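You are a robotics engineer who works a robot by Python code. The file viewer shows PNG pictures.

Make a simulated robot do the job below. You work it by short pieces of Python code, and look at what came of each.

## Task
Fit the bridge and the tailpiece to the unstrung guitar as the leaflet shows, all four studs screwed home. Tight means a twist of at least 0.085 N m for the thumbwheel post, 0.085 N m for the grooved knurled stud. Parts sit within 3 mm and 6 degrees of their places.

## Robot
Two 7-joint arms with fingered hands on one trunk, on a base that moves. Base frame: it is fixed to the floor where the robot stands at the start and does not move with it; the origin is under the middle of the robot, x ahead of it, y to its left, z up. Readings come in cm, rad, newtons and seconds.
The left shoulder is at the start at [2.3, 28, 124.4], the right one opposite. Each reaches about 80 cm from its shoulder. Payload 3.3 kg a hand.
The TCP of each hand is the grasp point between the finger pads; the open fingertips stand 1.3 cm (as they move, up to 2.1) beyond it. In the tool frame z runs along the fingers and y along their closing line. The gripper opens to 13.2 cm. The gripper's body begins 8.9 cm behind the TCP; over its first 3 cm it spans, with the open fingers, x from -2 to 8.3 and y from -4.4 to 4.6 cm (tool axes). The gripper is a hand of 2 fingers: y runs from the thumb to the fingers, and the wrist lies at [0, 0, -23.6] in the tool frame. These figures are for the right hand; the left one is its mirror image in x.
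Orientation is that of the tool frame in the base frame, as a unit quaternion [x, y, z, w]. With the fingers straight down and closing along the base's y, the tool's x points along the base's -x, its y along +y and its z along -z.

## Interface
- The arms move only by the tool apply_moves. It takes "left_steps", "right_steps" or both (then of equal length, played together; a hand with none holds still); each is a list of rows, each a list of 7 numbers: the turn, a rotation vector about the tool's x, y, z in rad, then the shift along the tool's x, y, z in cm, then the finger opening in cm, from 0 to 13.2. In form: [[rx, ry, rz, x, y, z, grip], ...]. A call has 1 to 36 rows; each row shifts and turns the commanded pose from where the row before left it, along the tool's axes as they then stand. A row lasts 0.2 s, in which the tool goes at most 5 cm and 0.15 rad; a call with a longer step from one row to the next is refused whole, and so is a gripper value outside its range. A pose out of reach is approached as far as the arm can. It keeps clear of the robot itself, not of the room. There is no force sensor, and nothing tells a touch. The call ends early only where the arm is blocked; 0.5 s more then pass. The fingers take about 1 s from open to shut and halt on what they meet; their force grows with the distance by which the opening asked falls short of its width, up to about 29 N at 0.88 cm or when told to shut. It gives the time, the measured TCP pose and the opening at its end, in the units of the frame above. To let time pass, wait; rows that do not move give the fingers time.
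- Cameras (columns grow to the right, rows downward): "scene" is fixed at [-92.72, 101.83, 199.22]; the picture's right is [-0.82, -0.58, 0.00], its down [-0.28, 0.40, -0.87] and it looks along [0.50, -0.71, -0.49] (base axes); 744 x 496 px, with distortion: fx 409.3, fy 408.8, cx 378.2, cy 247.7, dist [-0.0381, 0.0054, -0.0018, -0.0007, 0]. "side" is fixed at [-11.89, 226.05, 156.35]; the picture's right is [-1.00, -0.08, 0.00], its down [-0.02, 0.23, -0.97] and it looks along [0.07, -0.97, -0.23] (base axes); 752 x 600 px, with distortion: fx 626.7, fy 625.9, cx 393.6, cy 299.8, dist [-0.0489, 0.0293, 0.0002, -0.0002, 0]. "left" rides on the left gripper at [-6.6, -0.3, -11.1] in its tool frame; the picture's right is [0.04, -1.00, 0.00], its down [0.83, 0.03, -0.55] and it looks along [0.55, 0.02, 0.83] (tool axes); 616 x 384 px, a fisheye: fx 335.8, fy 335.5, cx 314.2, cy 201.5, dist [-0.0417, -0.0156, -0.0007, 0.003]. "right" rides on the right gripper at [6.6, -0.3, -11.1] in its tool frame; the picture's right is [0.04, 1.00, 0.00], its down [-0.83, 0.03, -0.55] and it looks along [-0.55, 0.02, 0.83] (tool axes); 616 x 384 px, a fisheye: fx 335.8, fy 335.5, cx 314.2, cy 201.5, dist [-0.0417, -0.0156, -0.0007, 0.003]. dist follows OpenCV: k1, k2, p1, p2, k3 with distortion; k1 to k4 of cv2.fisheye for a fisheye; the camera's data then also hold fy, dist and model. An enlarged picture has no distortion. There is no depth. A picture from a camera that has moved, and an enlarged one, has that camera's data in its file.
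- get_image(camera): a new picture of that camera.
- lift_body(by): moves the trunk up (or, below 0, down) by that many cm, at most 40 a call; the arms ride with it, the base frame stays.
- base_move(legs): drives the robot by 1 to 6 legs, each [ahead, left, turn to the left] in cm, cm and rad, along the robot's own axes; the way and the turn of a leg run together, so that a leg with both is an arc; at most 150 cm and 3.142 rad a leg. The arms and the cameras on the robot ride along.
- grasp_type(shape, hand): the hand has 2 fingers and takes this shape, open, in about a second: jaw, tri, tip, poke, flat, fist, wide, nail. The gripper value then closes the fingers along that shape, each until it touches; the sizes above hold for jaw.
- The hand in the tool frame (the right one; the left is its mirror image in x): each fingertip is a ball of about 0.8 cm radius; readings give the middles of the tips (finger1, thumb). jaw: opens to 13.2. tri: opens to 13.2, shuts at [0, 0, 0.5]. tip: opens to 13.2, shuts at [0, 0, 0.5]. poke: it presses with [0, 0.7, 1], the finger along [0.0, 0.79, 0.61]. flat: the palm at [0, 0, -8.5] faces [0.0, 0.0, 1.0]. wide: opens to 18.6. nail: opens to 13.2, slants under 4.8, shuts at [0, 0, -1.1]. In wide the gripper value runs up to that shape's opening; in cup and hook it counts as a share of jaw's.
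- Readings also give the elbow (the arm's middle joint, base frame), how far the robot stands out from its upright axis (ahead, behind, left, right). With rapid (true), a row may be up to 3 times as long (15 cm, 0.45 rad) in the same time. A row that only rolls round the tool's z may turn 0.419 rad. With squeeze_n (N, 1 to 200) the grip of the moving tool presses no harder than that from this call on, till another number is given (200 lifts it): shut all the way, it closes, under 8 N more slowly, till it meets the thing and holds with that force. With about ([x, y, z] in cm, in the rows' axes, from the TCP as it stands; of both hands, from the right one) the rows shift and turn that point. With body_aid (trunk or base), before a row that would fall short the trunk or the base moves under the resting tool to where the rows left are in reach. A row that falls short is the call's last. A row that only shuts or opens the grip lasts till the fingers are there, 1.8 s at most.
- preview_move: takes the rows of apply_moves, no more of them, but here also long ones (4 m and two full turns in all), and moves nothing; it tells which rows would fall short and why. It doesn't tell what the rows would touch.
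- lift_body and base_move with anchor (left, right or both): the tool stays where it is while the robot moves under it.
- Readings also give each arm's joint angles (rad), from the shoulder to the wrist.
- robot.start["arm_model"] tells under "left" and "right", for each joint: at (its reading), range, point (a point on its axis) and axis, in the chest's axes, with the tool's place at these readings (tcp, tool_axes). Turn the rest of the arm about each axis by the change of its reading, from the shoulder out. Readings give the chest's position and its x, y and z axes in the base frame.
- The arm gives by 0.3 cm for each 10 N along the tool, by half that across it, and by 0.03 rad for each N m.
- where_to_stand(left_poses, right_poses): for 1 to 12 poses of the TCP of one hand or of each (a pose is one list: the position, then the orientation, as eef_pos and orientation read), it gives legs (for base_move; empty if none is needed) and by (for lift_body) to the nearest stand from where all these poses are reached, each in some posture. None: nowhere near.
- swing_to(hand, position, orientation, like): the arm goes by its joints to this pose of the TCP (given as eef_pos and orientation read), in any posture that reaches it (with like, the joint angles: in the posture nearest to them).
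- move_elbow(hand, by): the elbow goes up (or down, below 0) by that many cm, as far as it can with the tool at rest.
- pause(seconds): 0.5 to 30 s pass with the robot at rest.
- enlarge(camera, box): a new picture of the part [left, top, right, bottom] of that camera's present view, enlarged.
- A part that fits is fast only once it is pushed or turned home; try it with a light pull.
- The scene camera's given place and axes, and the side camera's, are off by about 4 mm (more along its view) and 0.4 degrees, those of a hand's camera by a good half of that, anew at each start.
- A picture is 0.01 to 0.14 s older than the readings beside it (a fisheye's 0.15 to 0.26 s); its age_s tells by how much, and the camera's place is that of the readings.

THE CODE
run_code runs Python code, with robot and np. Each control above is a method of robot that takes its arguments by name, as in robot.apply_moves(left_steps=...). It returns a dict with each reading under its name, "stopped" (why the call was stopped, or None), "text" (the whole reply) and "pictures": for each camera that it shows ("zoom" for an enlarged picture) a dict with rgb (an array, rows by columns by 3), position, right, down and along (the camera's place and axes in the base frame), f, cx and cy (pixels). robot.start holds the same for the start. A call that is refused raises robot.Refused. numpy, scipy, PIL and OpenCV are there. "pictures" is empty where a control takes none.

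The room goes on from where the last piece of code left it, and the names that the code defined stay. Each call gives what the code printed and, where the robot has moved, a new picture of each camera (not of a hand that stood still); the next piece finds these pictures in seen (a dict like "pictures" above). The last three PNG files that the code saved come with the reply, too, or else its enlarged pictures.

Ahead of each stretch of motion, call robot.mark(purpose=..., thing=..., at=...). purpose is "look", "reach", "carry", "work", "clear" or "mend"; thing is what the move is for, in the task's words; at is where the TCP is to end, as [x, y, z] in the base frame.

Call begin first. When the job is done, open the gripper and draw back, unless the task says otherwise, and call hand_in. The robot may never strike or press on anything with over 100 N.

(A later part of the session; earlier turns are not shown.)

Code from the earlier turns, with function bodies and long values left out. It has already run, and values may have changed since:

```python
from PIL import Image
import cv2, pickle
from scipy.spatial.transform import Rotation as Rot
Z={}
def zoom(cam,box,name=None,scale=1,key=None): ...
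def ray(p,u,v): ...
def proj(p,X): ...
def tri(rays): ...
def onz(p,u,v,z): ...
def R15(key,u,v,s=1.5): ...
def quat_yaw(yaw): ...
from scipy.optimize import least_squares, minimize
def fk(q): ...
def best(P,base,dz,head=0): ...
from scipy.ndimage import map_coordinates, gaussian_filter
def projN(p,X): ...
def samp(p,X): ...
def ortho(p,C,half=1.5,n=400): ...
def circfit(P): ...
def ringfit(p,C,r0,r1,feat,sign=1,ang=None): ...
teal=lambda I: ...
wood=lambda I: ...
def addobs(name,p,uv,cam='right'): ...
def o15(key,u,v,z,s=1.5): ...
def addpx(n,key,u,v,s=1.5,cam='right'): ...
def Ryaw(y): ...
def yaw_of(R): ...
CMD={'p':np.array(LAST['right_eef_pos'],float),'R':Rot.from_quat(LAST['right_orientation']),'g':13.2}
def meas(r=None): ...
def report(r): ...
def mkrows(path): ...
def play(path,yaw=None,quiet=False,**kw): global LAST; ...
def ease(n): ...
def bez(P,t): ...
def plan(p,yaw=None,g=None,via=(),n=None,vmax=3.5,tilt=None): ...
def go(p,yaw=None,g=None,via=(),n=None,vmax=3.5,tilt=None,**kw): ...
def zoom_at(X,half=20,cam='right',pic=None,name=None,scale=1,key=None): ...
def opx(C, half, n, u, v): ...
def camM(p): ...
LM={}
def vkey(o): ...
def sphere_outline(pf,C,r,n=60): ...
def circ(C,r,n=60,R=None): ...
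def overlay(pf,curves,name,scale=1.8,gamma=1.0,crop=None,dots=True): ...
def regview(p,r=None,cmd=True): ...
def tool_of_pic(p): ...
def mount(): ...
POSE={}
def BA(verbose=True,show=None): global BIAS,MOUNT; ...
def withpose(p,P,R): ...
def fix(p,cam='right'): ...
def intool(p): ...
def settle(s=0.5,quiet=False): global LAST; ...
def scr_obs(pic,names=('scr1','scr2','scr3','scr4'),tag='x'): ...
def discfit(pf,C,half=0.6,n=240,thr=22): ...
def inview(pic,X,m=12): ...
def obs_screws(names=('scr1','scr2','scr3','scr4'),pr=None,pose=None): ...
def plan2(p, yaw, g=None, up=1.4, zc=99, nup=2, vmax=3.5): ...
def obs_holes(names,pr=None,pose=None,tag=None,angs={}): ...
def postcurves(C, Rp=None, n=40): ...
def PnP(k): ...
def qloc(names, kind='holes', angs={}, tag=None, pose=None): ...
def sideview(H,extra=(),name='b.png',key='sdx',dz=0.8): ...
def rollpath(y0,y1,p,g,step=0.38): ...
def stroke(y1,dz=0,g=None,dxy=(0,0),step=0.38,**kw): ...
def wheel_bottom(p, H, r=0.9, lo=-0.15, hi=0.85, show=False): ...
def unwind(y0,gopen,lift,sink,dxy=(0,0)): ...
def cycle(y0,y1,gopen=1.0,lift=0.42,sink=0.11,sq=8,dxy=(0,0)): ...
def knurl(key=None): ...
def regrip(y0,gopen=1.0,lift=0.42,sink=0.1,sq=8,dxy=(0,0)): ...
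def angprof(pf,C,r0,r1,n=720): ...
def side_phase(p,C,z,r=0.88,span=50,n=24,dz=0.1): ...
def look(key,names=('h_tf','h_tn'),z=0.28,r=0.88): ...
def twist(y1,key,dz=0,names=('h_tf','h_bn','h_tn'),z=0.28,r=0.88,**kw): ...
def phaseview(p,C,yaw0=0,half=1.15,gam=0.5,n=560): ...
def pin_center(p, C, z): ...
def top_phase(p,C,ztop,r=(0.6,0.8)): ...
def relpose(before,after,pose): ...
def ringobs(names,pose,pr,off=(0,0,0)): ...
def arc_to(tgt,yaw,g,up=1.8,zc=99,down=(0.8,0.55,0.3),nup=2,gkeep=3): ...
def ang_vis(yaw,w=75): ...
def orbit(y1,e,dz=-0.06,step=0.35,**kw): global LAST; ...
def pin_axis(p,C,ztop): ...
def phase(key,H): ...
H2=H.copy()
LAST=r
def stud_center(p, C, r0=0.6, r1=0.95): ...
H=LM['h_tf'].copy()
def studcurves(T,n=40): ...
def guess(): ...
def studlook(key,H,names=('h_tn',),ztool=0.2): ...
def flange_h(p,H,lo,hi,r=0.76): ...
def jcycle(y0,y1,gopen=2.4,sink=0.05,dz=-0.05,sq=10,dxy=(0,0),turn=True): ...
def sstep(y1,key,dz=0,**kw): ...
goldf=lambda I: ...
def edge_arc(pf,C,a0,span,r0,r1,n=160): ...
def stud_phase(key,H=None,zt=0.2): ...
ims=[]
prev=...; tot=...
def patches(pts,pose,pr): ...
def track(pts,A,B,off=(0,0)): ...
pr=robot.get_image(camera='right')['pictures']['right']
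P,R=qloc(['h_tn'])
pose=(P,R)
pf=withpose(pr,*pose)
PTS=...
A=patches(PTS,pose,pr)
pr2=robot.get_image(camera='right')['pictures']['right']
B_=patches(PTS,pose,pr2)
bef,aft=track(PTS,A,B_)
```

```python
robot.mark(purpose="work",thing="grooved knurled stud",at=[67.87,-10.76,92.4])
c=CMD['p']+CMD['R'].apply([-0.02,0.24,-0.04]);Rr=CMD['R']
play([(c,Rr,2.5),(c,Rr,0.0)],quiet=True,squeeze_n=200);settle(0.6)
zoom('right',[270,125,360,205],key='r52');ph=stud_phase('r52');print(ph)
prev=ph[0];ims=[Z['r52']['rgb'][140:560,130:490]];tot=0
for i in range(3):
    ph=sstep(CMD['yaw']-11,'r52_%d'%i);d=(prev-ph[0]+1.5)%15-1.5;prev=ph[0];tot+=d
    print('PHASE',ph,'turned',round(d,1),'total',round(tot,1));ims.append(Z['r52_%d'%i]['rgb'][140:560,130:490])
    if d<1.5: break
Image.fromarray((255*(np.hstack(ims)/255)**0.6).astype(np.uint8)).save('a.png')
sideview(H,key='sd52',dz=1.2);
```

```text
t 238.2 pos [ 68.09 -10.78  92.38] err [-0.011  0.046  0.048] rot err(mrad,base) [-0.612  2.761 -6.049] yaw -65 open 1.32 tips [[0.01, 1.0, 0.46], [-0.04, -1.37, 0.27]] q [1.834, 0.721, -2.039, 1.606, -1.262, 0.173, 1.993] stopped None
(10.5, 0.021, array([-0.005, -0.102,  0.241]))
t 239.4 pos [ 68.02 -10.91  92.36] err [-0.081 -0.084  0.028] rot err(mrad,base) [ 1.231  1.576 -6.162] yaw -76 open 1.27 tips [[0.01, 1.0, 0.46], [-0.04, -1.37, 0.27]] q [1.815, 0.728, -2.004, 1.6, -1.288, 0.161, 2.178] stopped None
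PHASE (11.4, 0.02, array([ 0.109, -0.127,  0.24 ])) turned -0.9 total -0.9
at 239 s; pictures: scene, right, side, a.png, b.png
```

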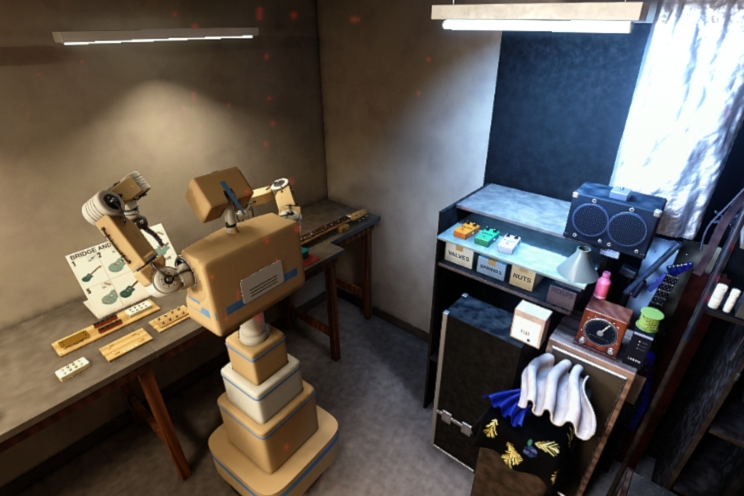

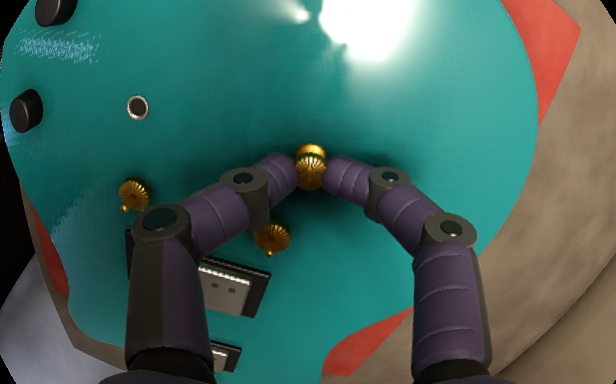

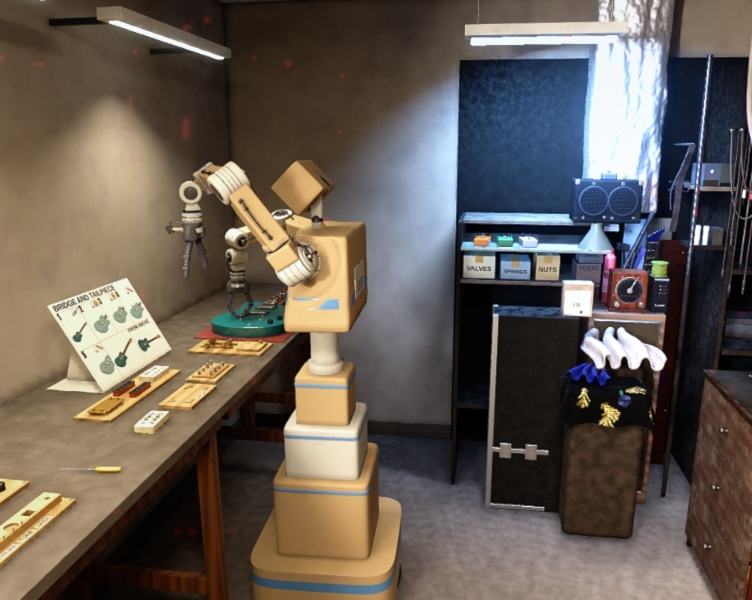

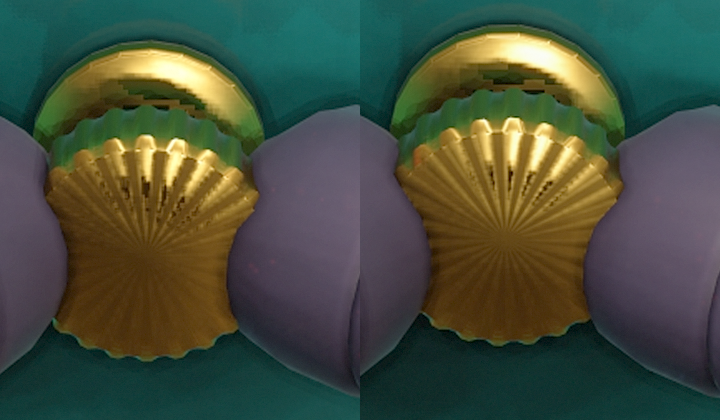

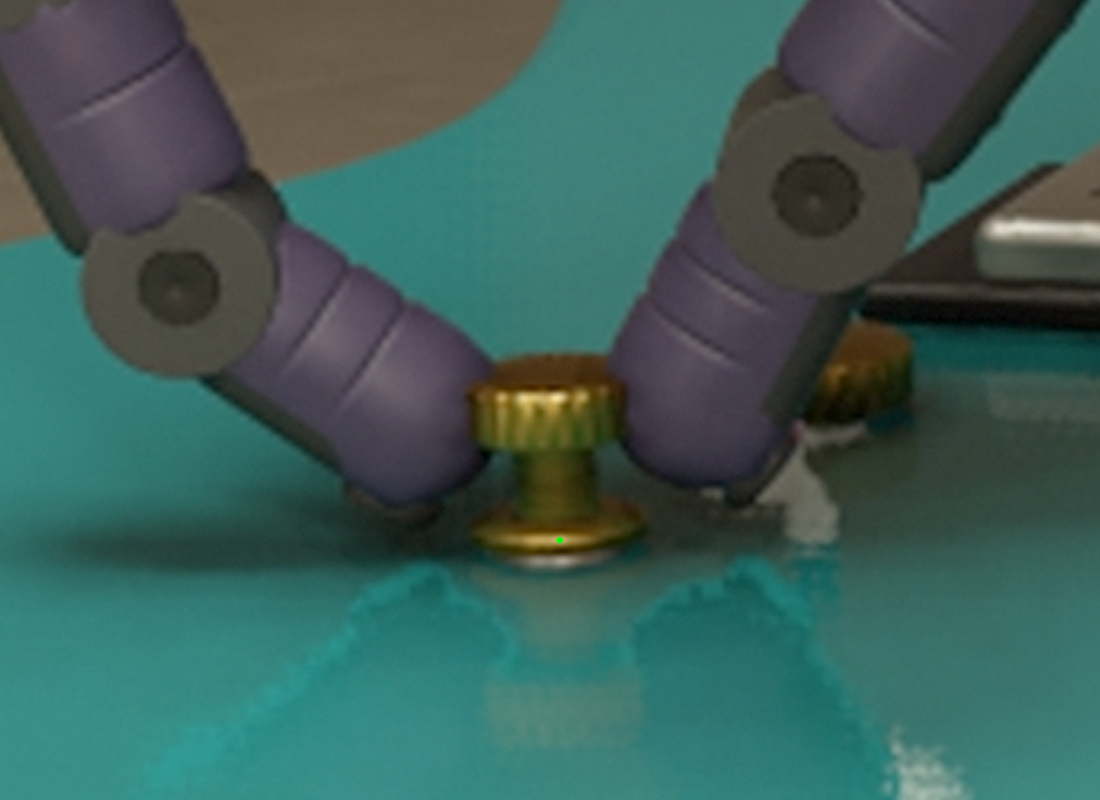

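```python
H3=H.copy();S=LM['studB_top'];print(S)
robot.mark(purpose="clear",thing="grooved knurled stud",at=[68,-10.8,94.5])
play([(CMD['p'],CMD['R'],2.7)],quiet=True)
robot.mark(purpose="reach",thing="grooved knurled stud",at=[52.87,12.37,89.5])
tgt=np.array([S[0]-0.06,S[1]-0.18,90.25])
path,y=arc_to(tgt,75,2.7,up=1.8,zc=100.5,down=(0.7,0.45,0.2))
print(len(path),np.array([x[0] for x in path])[::3],robot.preview_move(right_steps=mkrows(path))['text'])
play(path,y,quiet=True);settle(0.6)
P,R=qloc(['scr1','scr2'],'scr');zoom('right',[255,110,375,230],key='r53');C=stud_center(Z['r53'],S);print(C-S,'stud in tool',R.T@(C-P))
pf=fix(Z['r53']);overlay(pf,[circ(C,0.76),C],'a.png',1.6,0.6)
tips=P+np.array(LAST['right_fingertips'])@R.T
sideview(S-[0,0,0.25],extra=list(tips),key='sd53',dz=0.5);
```

```text
[52.866 12.373 89.336]
26 [[ 68.101 -10.826  93.232]
 [ 67.882 -10.496  95.389]
 [ 66.439  -8.324  97.222]
 [ 63.554  -3.983  98.421]
 [ 59.812   1.648  98.52 ]
 [ 56.253   7.004  97.358]
 [ 53.819  10.668  95.145]
 [ 52.855  12.118  92.459]
 [ 52.806  12.193  90.45 ]] every row is in reach
right fingertips at the last pose, as now bent (base frame): [[50.8, 12.9, 89.9], [55.0, 11.8, 90.0]]
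t 247.1 pos [52.86 12.37 90.19] err [ 0.054  0.177 -0.06 ] rot err(mrad,base) [-2.803  0.369 -7.601] yaw 75 open 2.83 tips [[-0.03, 2.17, 0.52], [-0.03, -2.23, 0.38]] q [1.833, 0.099, -2.011, 2.155, -1.098, -0.012, 0.679] stopped None
scr1 [-0.132  0.06   0.   ] 0.264 True
scr2 [-0.067  0.012  0.   ] 0.243 True
pose [52.892 12.358 90.258] -cmd [0.087 0.165 0.008] [-4.161  1.073 -8.309] n 2 cost 3.8
[-0.007  0.018  0.   ] stud in tool [-0.027  0.041  0.922]
at 247 s; pictures: scene, right, side, a.png, b.png
```

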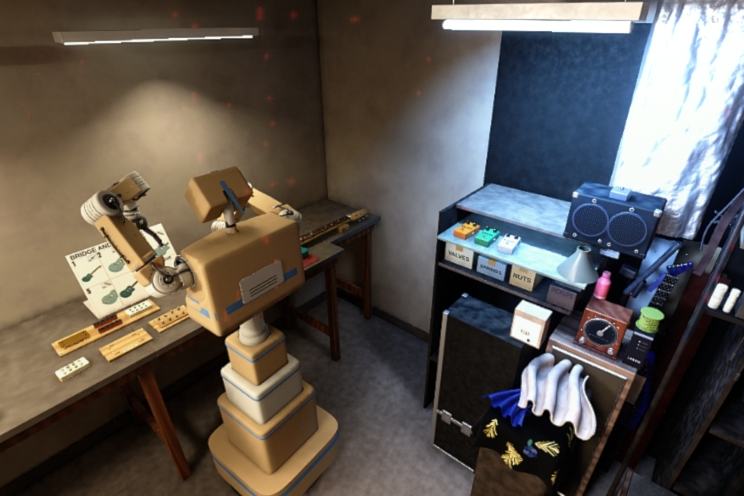

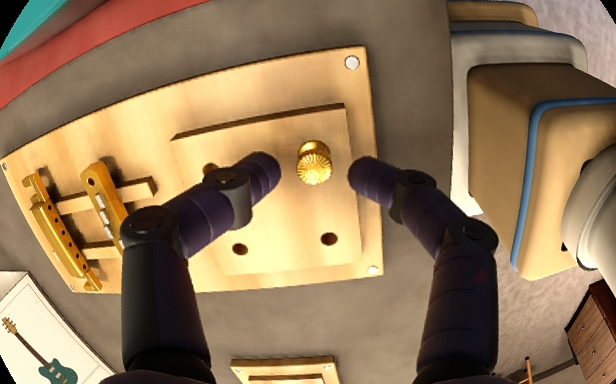

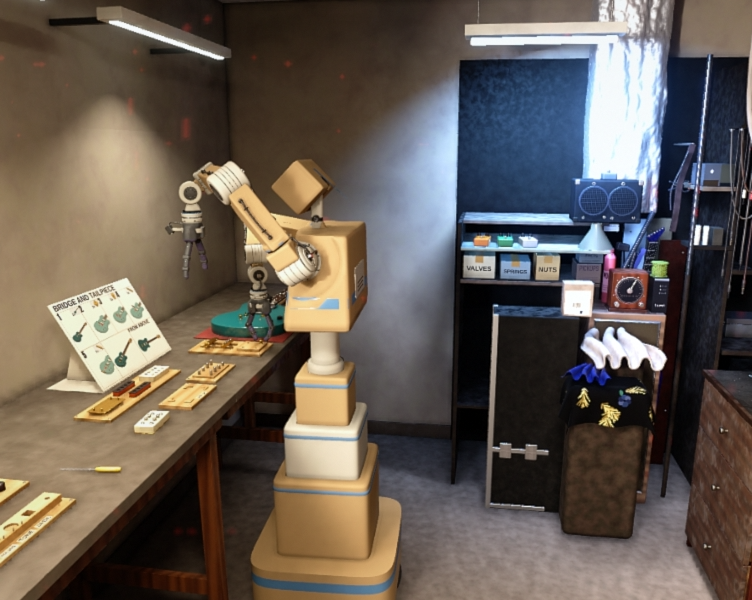

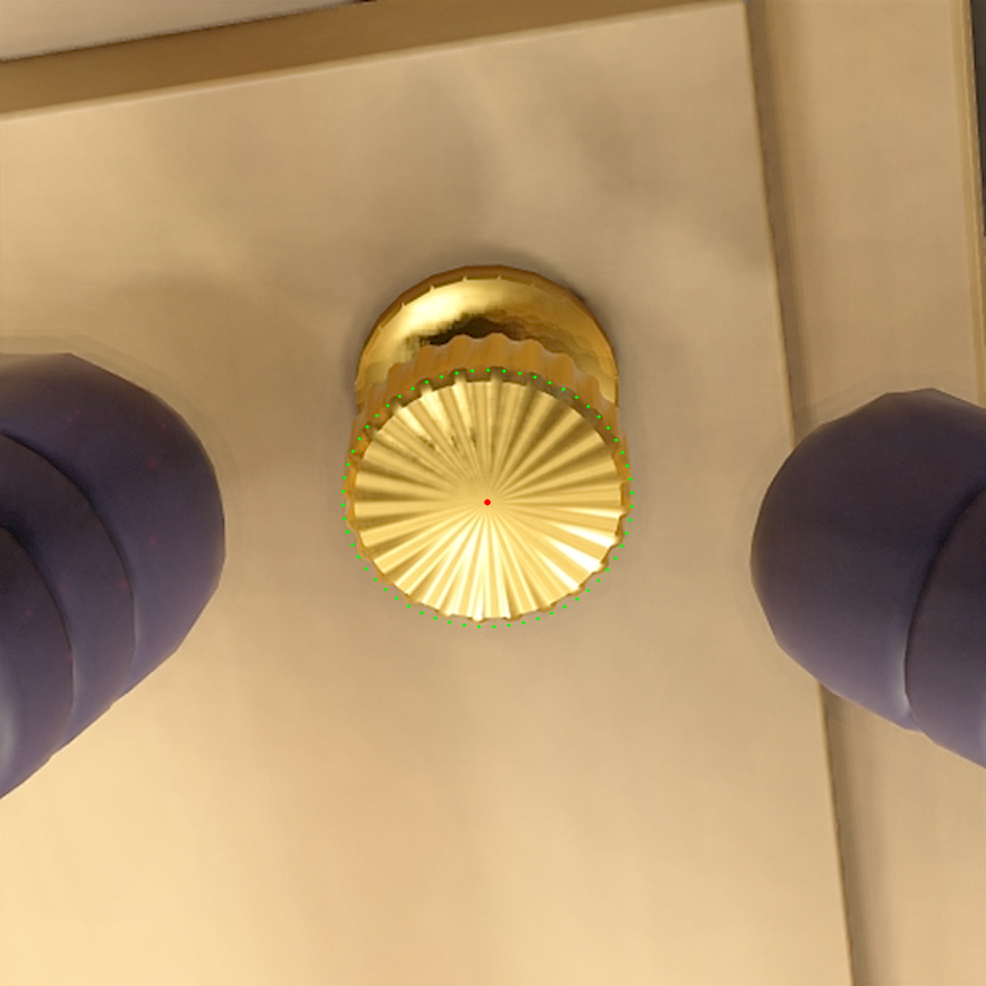

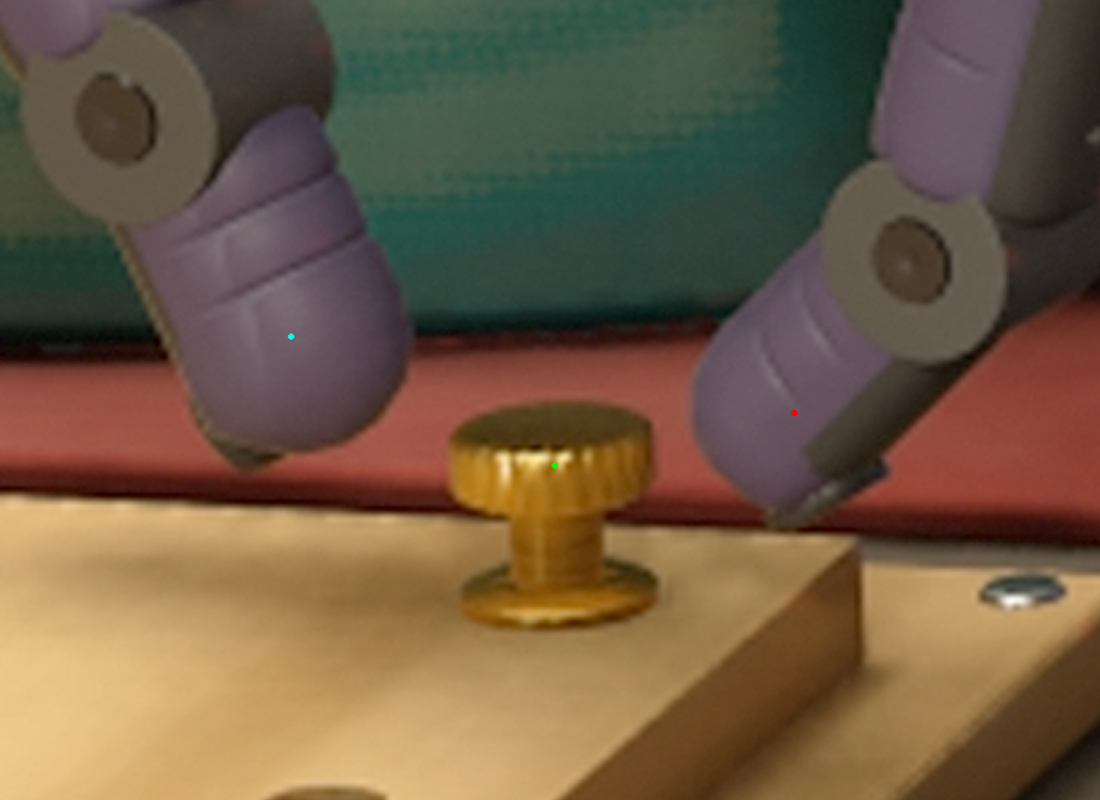

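```python
d=(C-P)*0.8;d[2]=-0.7
path,y=plan(CMD['p']+d,n=3);path+=[(path[-1][0],path[-1][1],2.2),(path[-1][0],path[-1][1],0.0)]
play(path,y,quiet=True,squeeze_n=10);settle(0.5)
P,R=qloc(['scr1','scr2'],'scr');zoom('right',[255,110,375,230],key='r54');C=stud_center(Z['r54'],S);print(C-S,'stud in tool',R.T@(C-P))
pf=fix(Z['r54']);overlay(pf,[circ(C,0.76),C,circ(C-[0,0,1.33],0.75)],'a.png',1.6,0.6)
sideview(S-[0,0,0.25],key='sd54',dz=0.5);
```

```text
t 250.2 pos [52.8  12.38 89.59] err [0.021 0.161 0.04 ] rot err(mrad,base) [-2.803  0.369 -7.601] yaw 75 open 1.51 tips [[0.0, 1.29, 0.35], [-0.06, -1.39, 0.43]] q [1.817, 0.096, -2.019, 2.149, -1.094, -0.03, 0.677] stopped None
scr1 [-0.098 -0.026  0.   ] 0.262 True
scr2 [-0.035 -0.001  0.   ] 0.244 True
pose [52.817 12.373 89.688] -cmd [0.038 0.154 0.138] [-3.249  1.176 -8.023] n 2 cost 4.3
[-0.037  0.09   0.   ] stud in tool [-0.091  0.013  0.352]
at 250 s; pictures: scene, right, side, a.png, b.png
```

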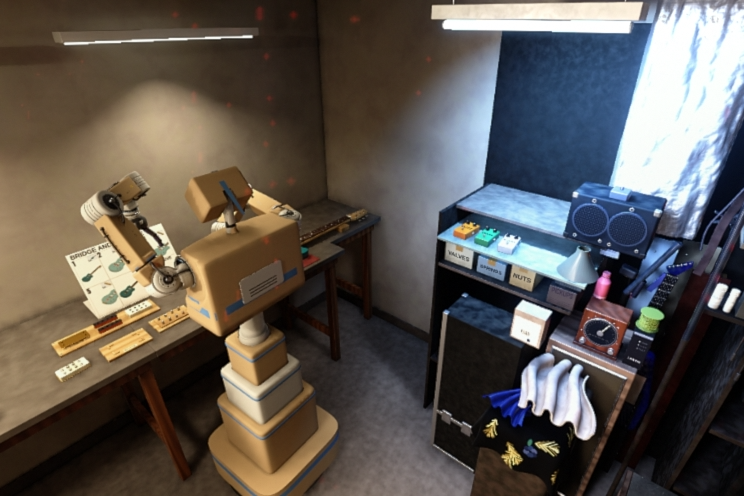

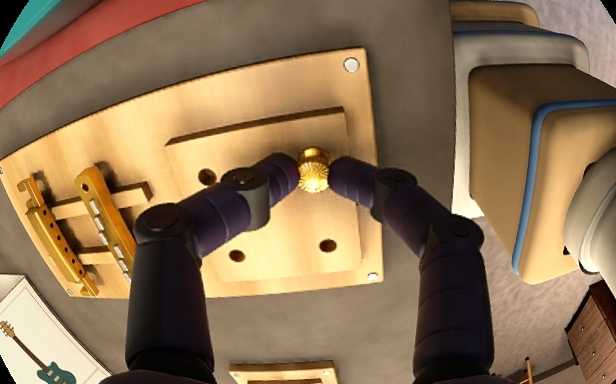

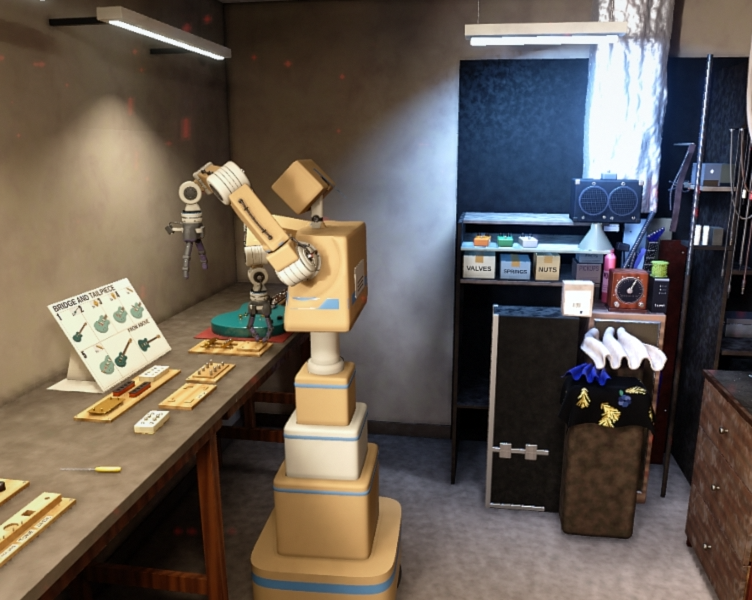

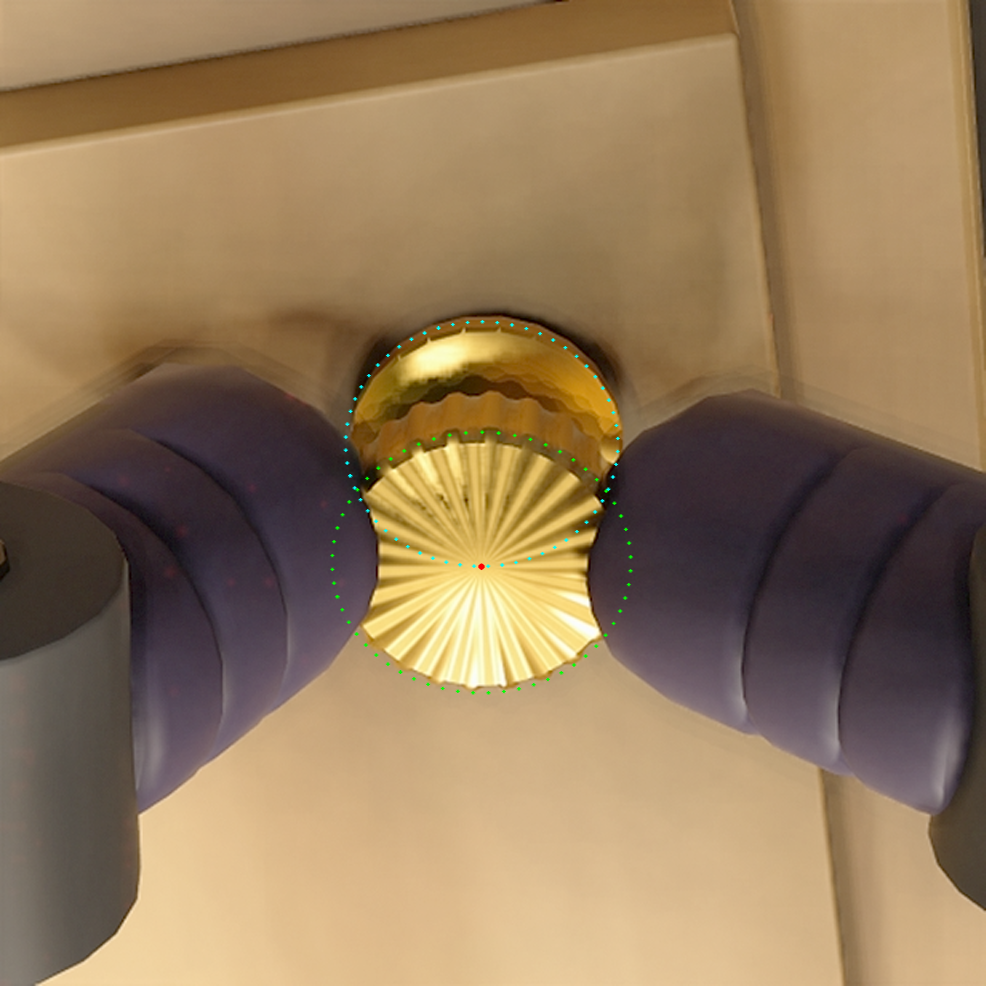

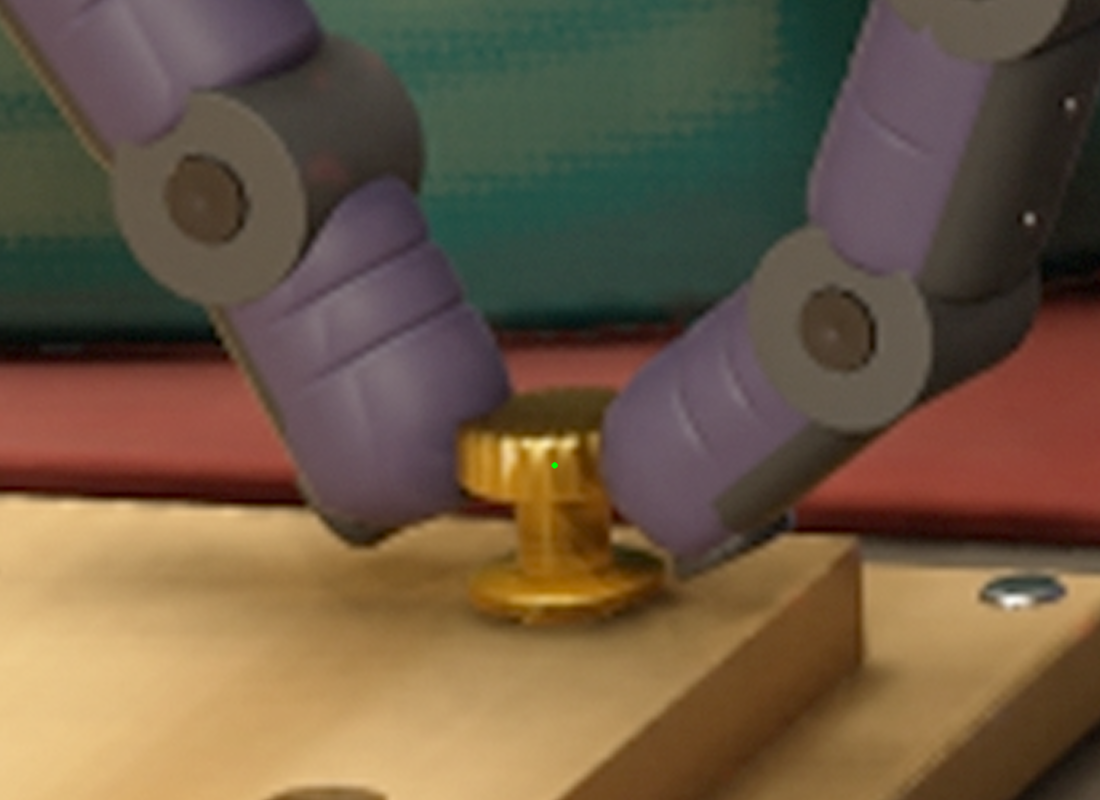

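```python
H=LM['h_tn'].copy();print(H)
robot.mark(purpose="carry",thing="grooved knurled stud",at=[59.69,-10.16,93.4])
tgt=H+[0.04,-0.12,2.95]
path,y=arc_to(tgt,218,0.0,up=1.5,zc=101.5,down=(0.6,0.3),nup=3)
print(len(path),np.array([x[0] for x in path])[::3],robot.preview_move(right_steps=mkrows(path))['text'])
play(path,y,quiet=True);settle(0.6)
P,R=qloc([]);print('hole in tool',R.T@(H-P))
zoom('right',[255,100,375,220],key='r55')
Ct=stud_center(Z['r55'],P+R@[0,0,0.23]);print('head in tool',R.T@(Ct-P))
overlay(fix(Z['r55']),studcurves(Ct)+[circ(H,0.6)],'a.png',1.6,0.6)
sideview(H,[Ct,Ct-[0,0,1.37],Ct-[0,0,2.25]],key='sd55',dz=1.4);
```

```text
[ 59.688 -10.163  90.857]
25 [[ 52.779  12.219  90.05 ]
 [ 52.804  12.138  92.11 ]
 [ 53.292  10.557  95.415]
 [ 54.514   6.601  98.066]
 [ 56.254   0.968  99.345]
 [ 57.993  -4.665  99.059]
 [ 59.215  -8.621  97.517]
 [ 59.703 -10.202  95.396]
 [ 59.728 -10.283  93.807]] every row is in reach
right fingertips at the last pose, as now bent (base frame): [[60.5, -11.2, 93.5], [58.9, -9.1, 93.5]]
t 256.7 pos [ 59.77 -10.19  93.93] err [0.042 0.093 0.123] rot err(mrad,base) [-1.891 -0.651 -9.604] yaw 218 open 1.5 tips [[0.0, 1.29, 0.35], [-0.06, -1.39, 0.43]] q [2.061, 0.852, -2.239, 2.087, -1.162, 0.119, -2.655] stopped None
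pose [ 59.762 -10.145  93.896] -cmd [0.034 0.139 0.089] [ 0.399 -0.103 -6.771] n 0 cost 1.4
hole in tool [-0.071 -0.03   3.039]
head in tool [-0.023  0.004  0.23 ]
at 257 s; pictures: scene, right, side, a.png, b.png
```

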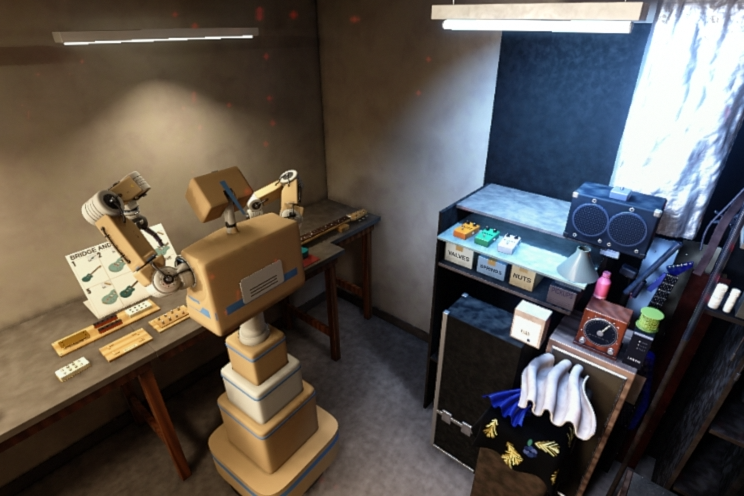

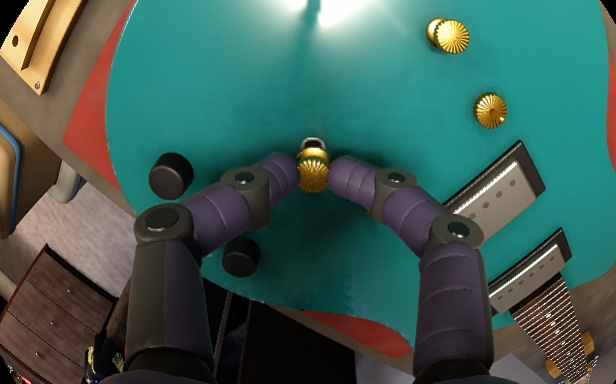

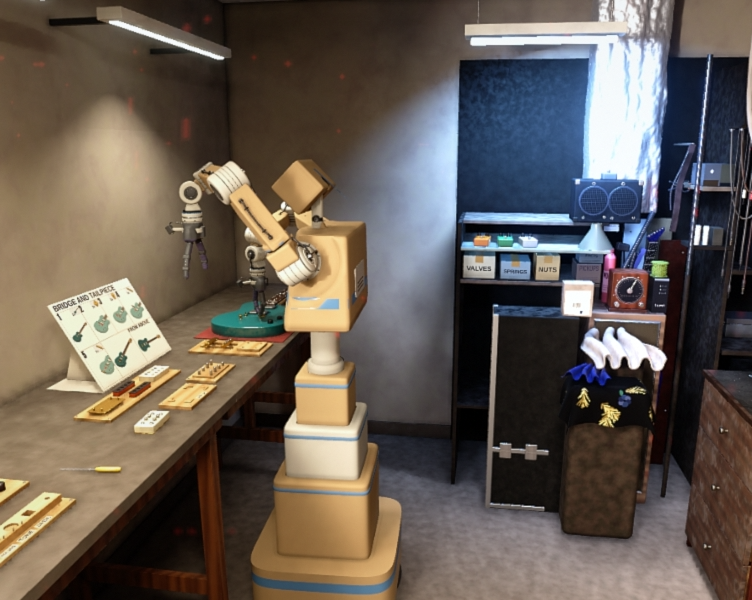

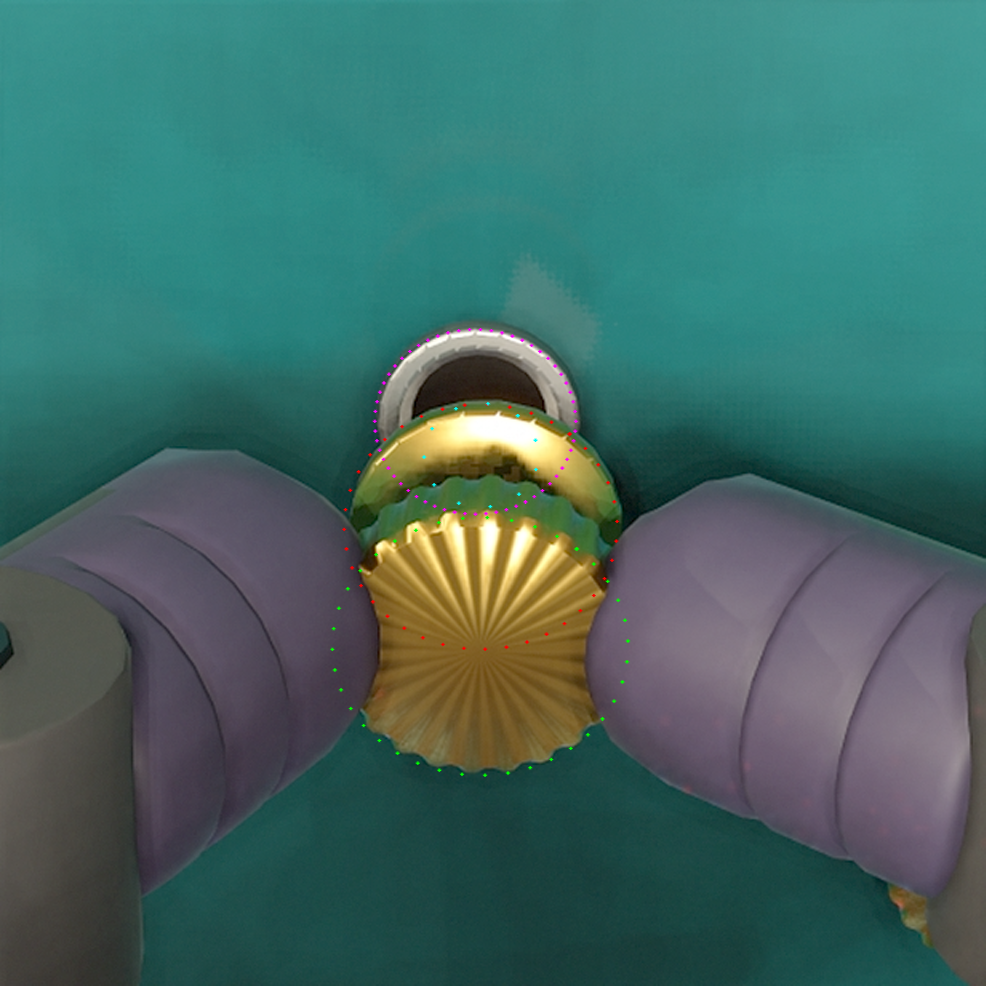

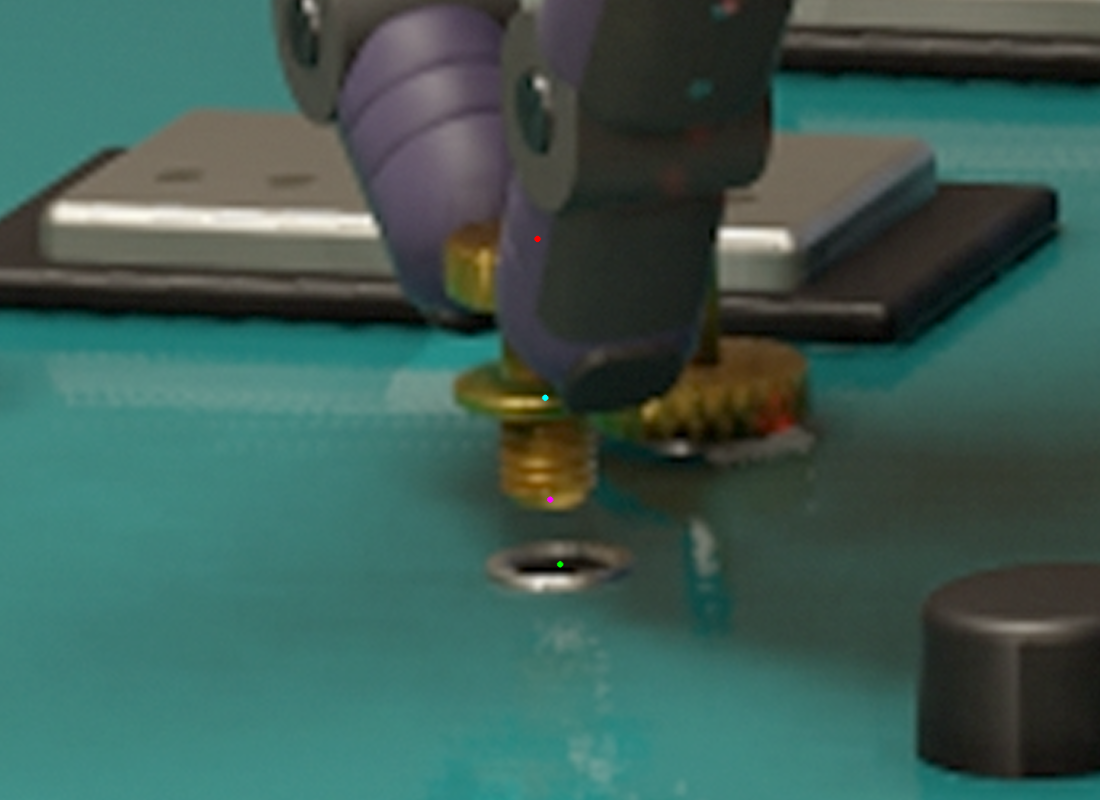

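```python
tipT=np.array([-0.015,0.02,2.48])
Rn=(Rot.from_euler('z',8,degrees=True)*Rot.from_matrix(R)).as_matrix()
d=H+[0,0,0.14]-(P+Rn@tipT);print(d)
go(CMD['p']+d,226,n=2,quiet=True);settle(0.5)
P,R=qloc([]);print('tip-hole',P+R@tipT-H,'hole in tool',R.T@(H-P))
zoom('right',[255,100,375,220],key='r56')
Ct=stud_center(Z['r56'],P+R@[0.0,0,0.23]);print('head in tool',R.T@(Ct-P))
overlay(fix(Z['r56']),[circ(H,0.6),circ(Ct-[0,0,1.33],0.75)],'a.png',1.6,0.6)
sideview(H,[P+R@tipT],key='sd56',dz=1.4);
```

```text
[-0.078  0.005 -0.419]
t 258.1 pos [ 59.62 -10.16  93.71] err [-0.03   0.118  0.322] rot err(mrad,base) [ 2.624 -1.06  -9.883] yaw 226 open 1.41 tips [[0.02, 1.27, 0.49], [0.04, -1.3, 0.29]] q [2.053, 0.852, -2.246, 2.089, -1.154, 0.11, -2.793] stopped None
pose [ 59.606 -10.13   93.684] -cmd [-0.045  0.149  0.296] [ 3.001  0.561 -8.089] n 0 cost 1.4
tip-hole [-0.08   0.016  0.348] hole in tool [0.029 0.09  2.827]
head in tool [-0.013  0.064  0.23 ]
at 258 s; pictures: scene, right, side, a.png, b.png
```

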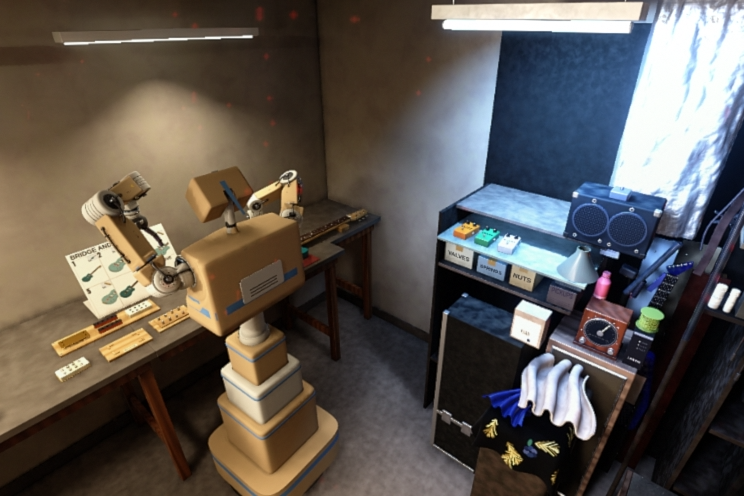

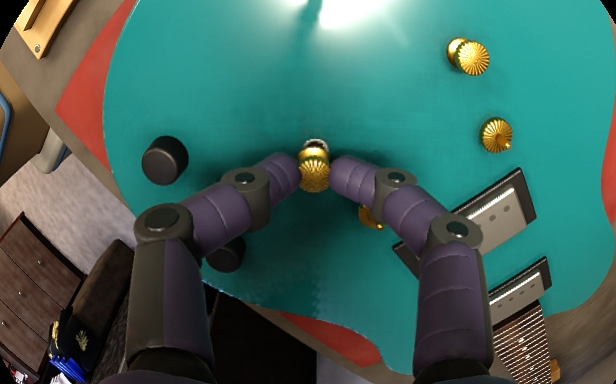

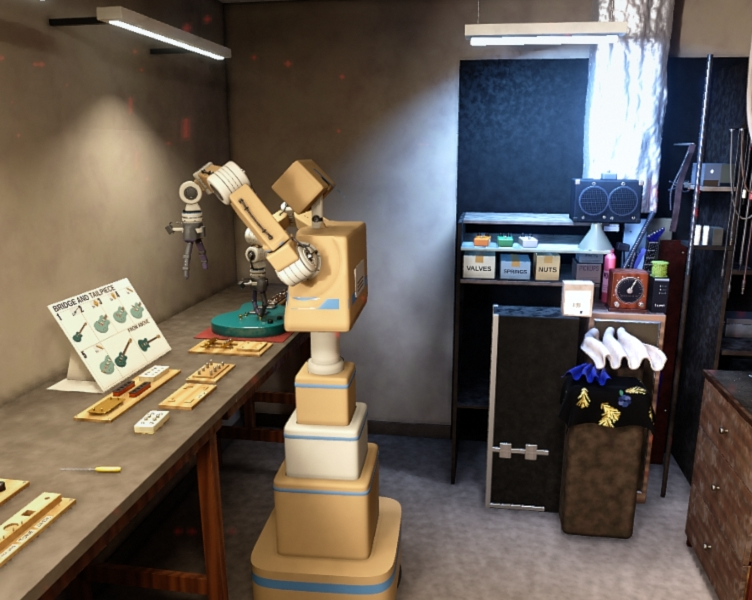

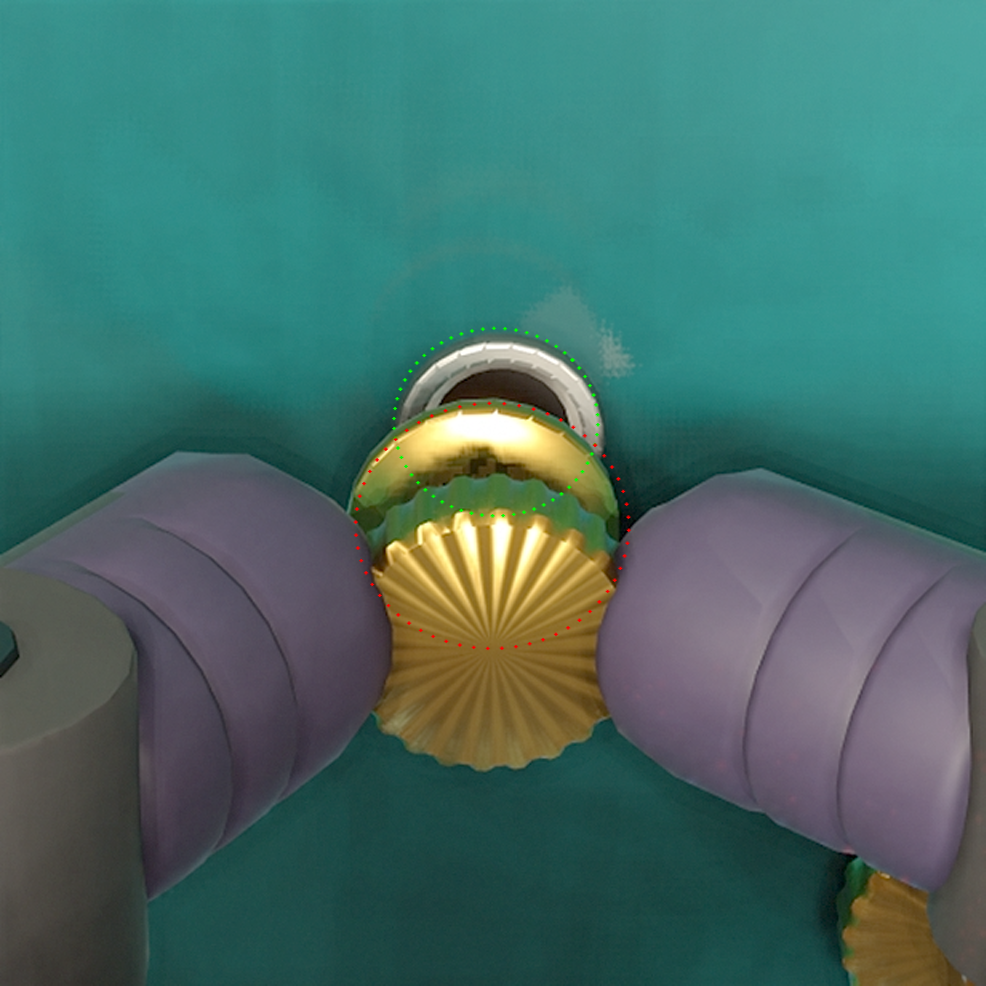

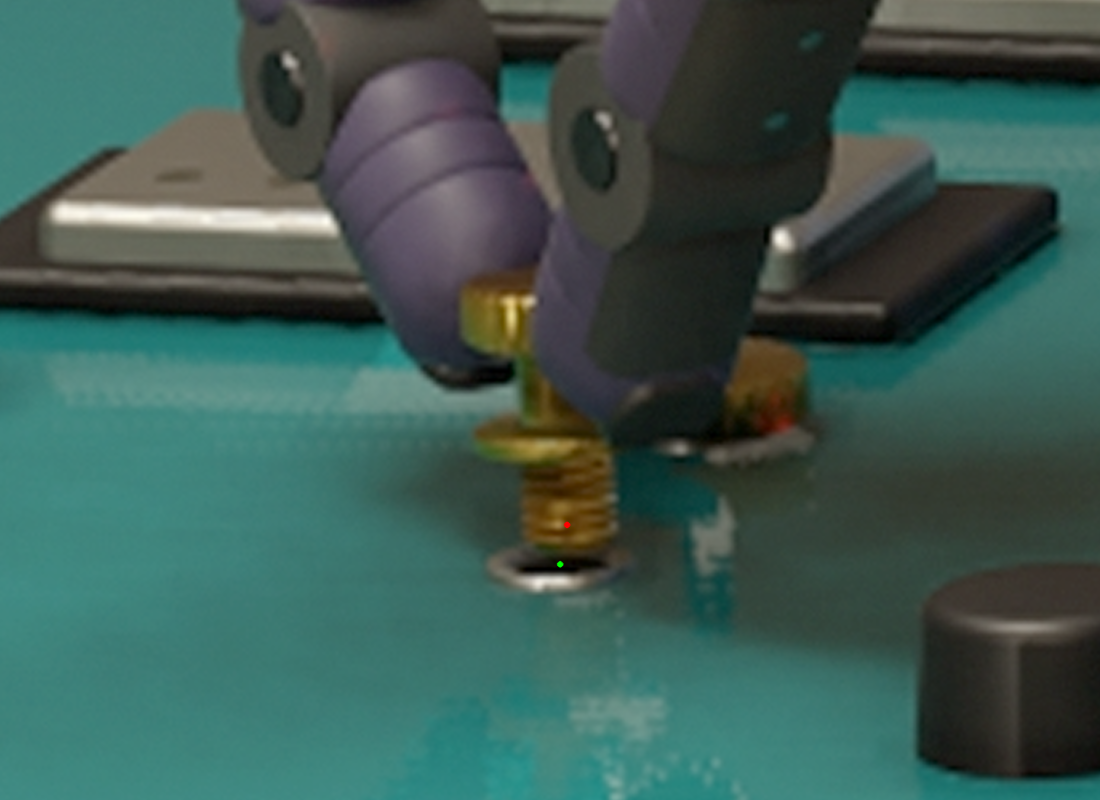

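```python
P,R,Ct=studlook('57',H)
print(P,Ct)
print(flange_h(Z['sd57'],H,0.8,1.6))
```

```text
h_tn [-0.034 -0.058  0.   ] 0.616 0.0236 False
pose [ 59.606 -10.13   93.684] -cmd [-0.045  0.149  0.296] [ 3.001  0.561 -8.089] n 0 cost 1.4
head in tool [0.004 0.063 0.2  ] head-hole [-0.035 -0.007  2.628] hole in tool [0.029 0.09  2.827]
[ 59.606 -10.13   93.684] [ 59.653 -10.17   93.484]
[1.44  1.095 1.19  1.1   1.105 1.095 1.08  1.08 ]
1.0975000000000001
at 258 s; pictures: a.png, b.png
```

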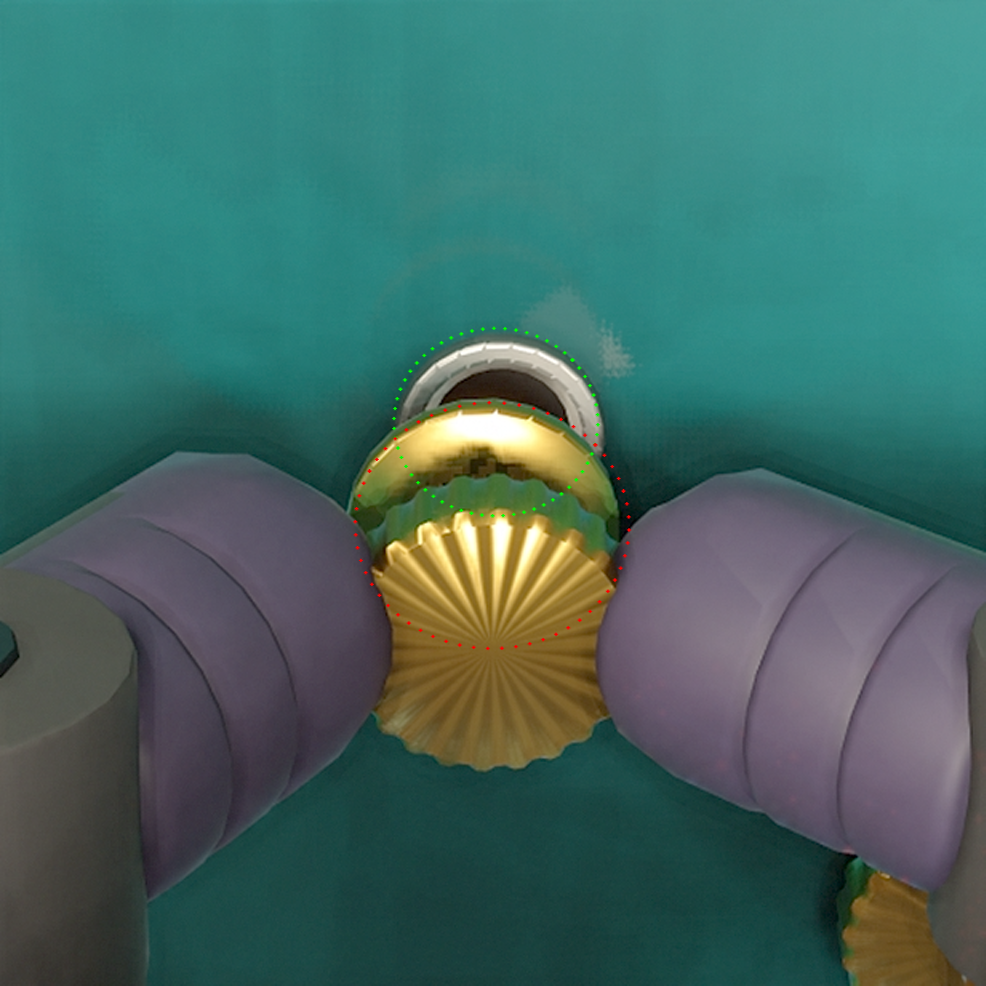

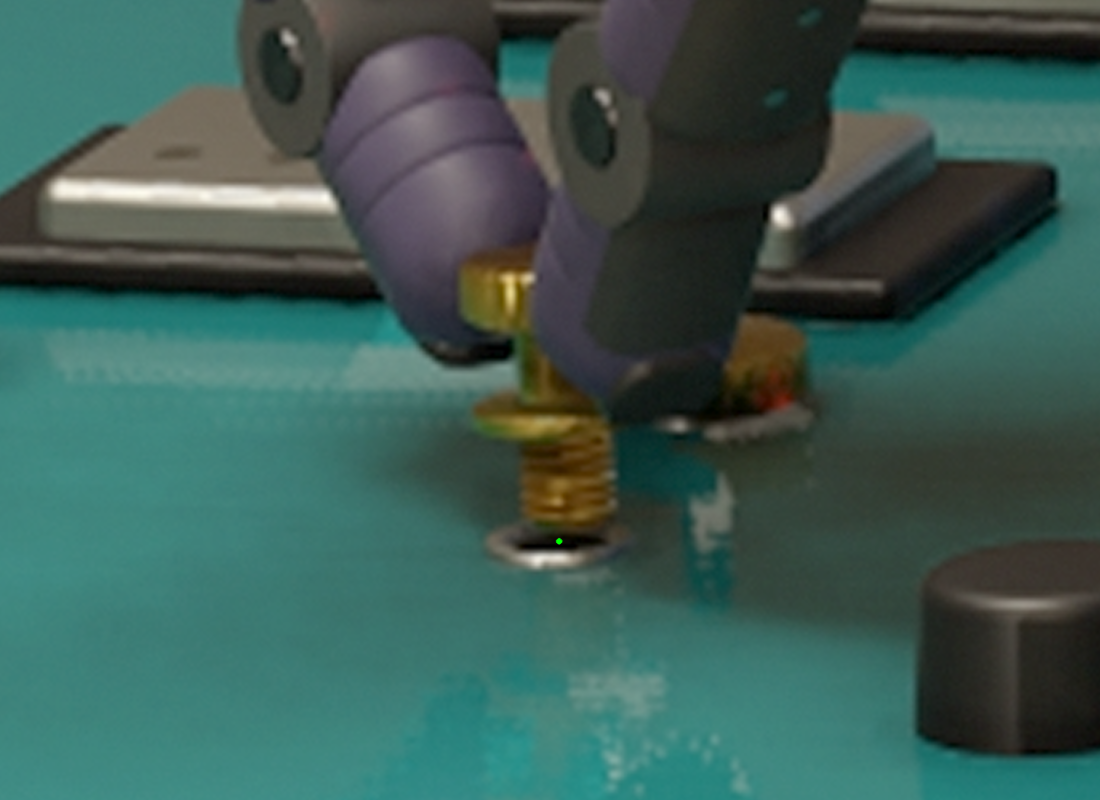

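```python
robot.mark(purpose='carry',thing='grooved knurled stud',at=[59.74,-10.33,92.71])
p=CMD['p'].copy();R=CMD['R']
path=[(p+[0.09,-0.05,-0.03],R,0.0),(p+[0.09,-0.05,-0.25],R,0.0),(p+[0.09,-0.05,-0.48],R,0.0),(p+[0.09,-0.05,-0.68],R,0.0)]
play(path,226,quiet=True,squeeze_n=10);settle(0.5)
P,R,Ct=studlook('58',H)
print(flange_h(Z['sd58'],H,0.3,1.0))
```

```text
t 259.5 pos [ 59.69 -10.16  92.93] err [-0.05   0.168  0.222] rot err(mrad,base) [ 0.782 -1.842 -9.883] yaw 226 open 1.31 tips [[0.03, 1.28, 0.48], [0.06, -1.38, 0.44]] q [2.033, 0.848, -2.25, 2.073, -1.143, 0.098, -2.801] stopped None
h_tn [-0.029  0.004  0.   ] 0.587 0.082 False
pose [ 59.74  -10.129  92.913] -cmd [-0.     0.199  0.205] [ 2.167  0.696 -9.643] n 0 cost 2.7
head in tool [-0.028  0.003  0.2  ] head-hole [0.034 0.012 1.856] hole in tool [-0.063 -0.009  2.056]
[0.605 0.56  0.565 0.565 0.565 0.565 0.56  0.56 ]
0.5650000000000002
at 259 s; pictures: scene, right, side, a.png, b.png
```

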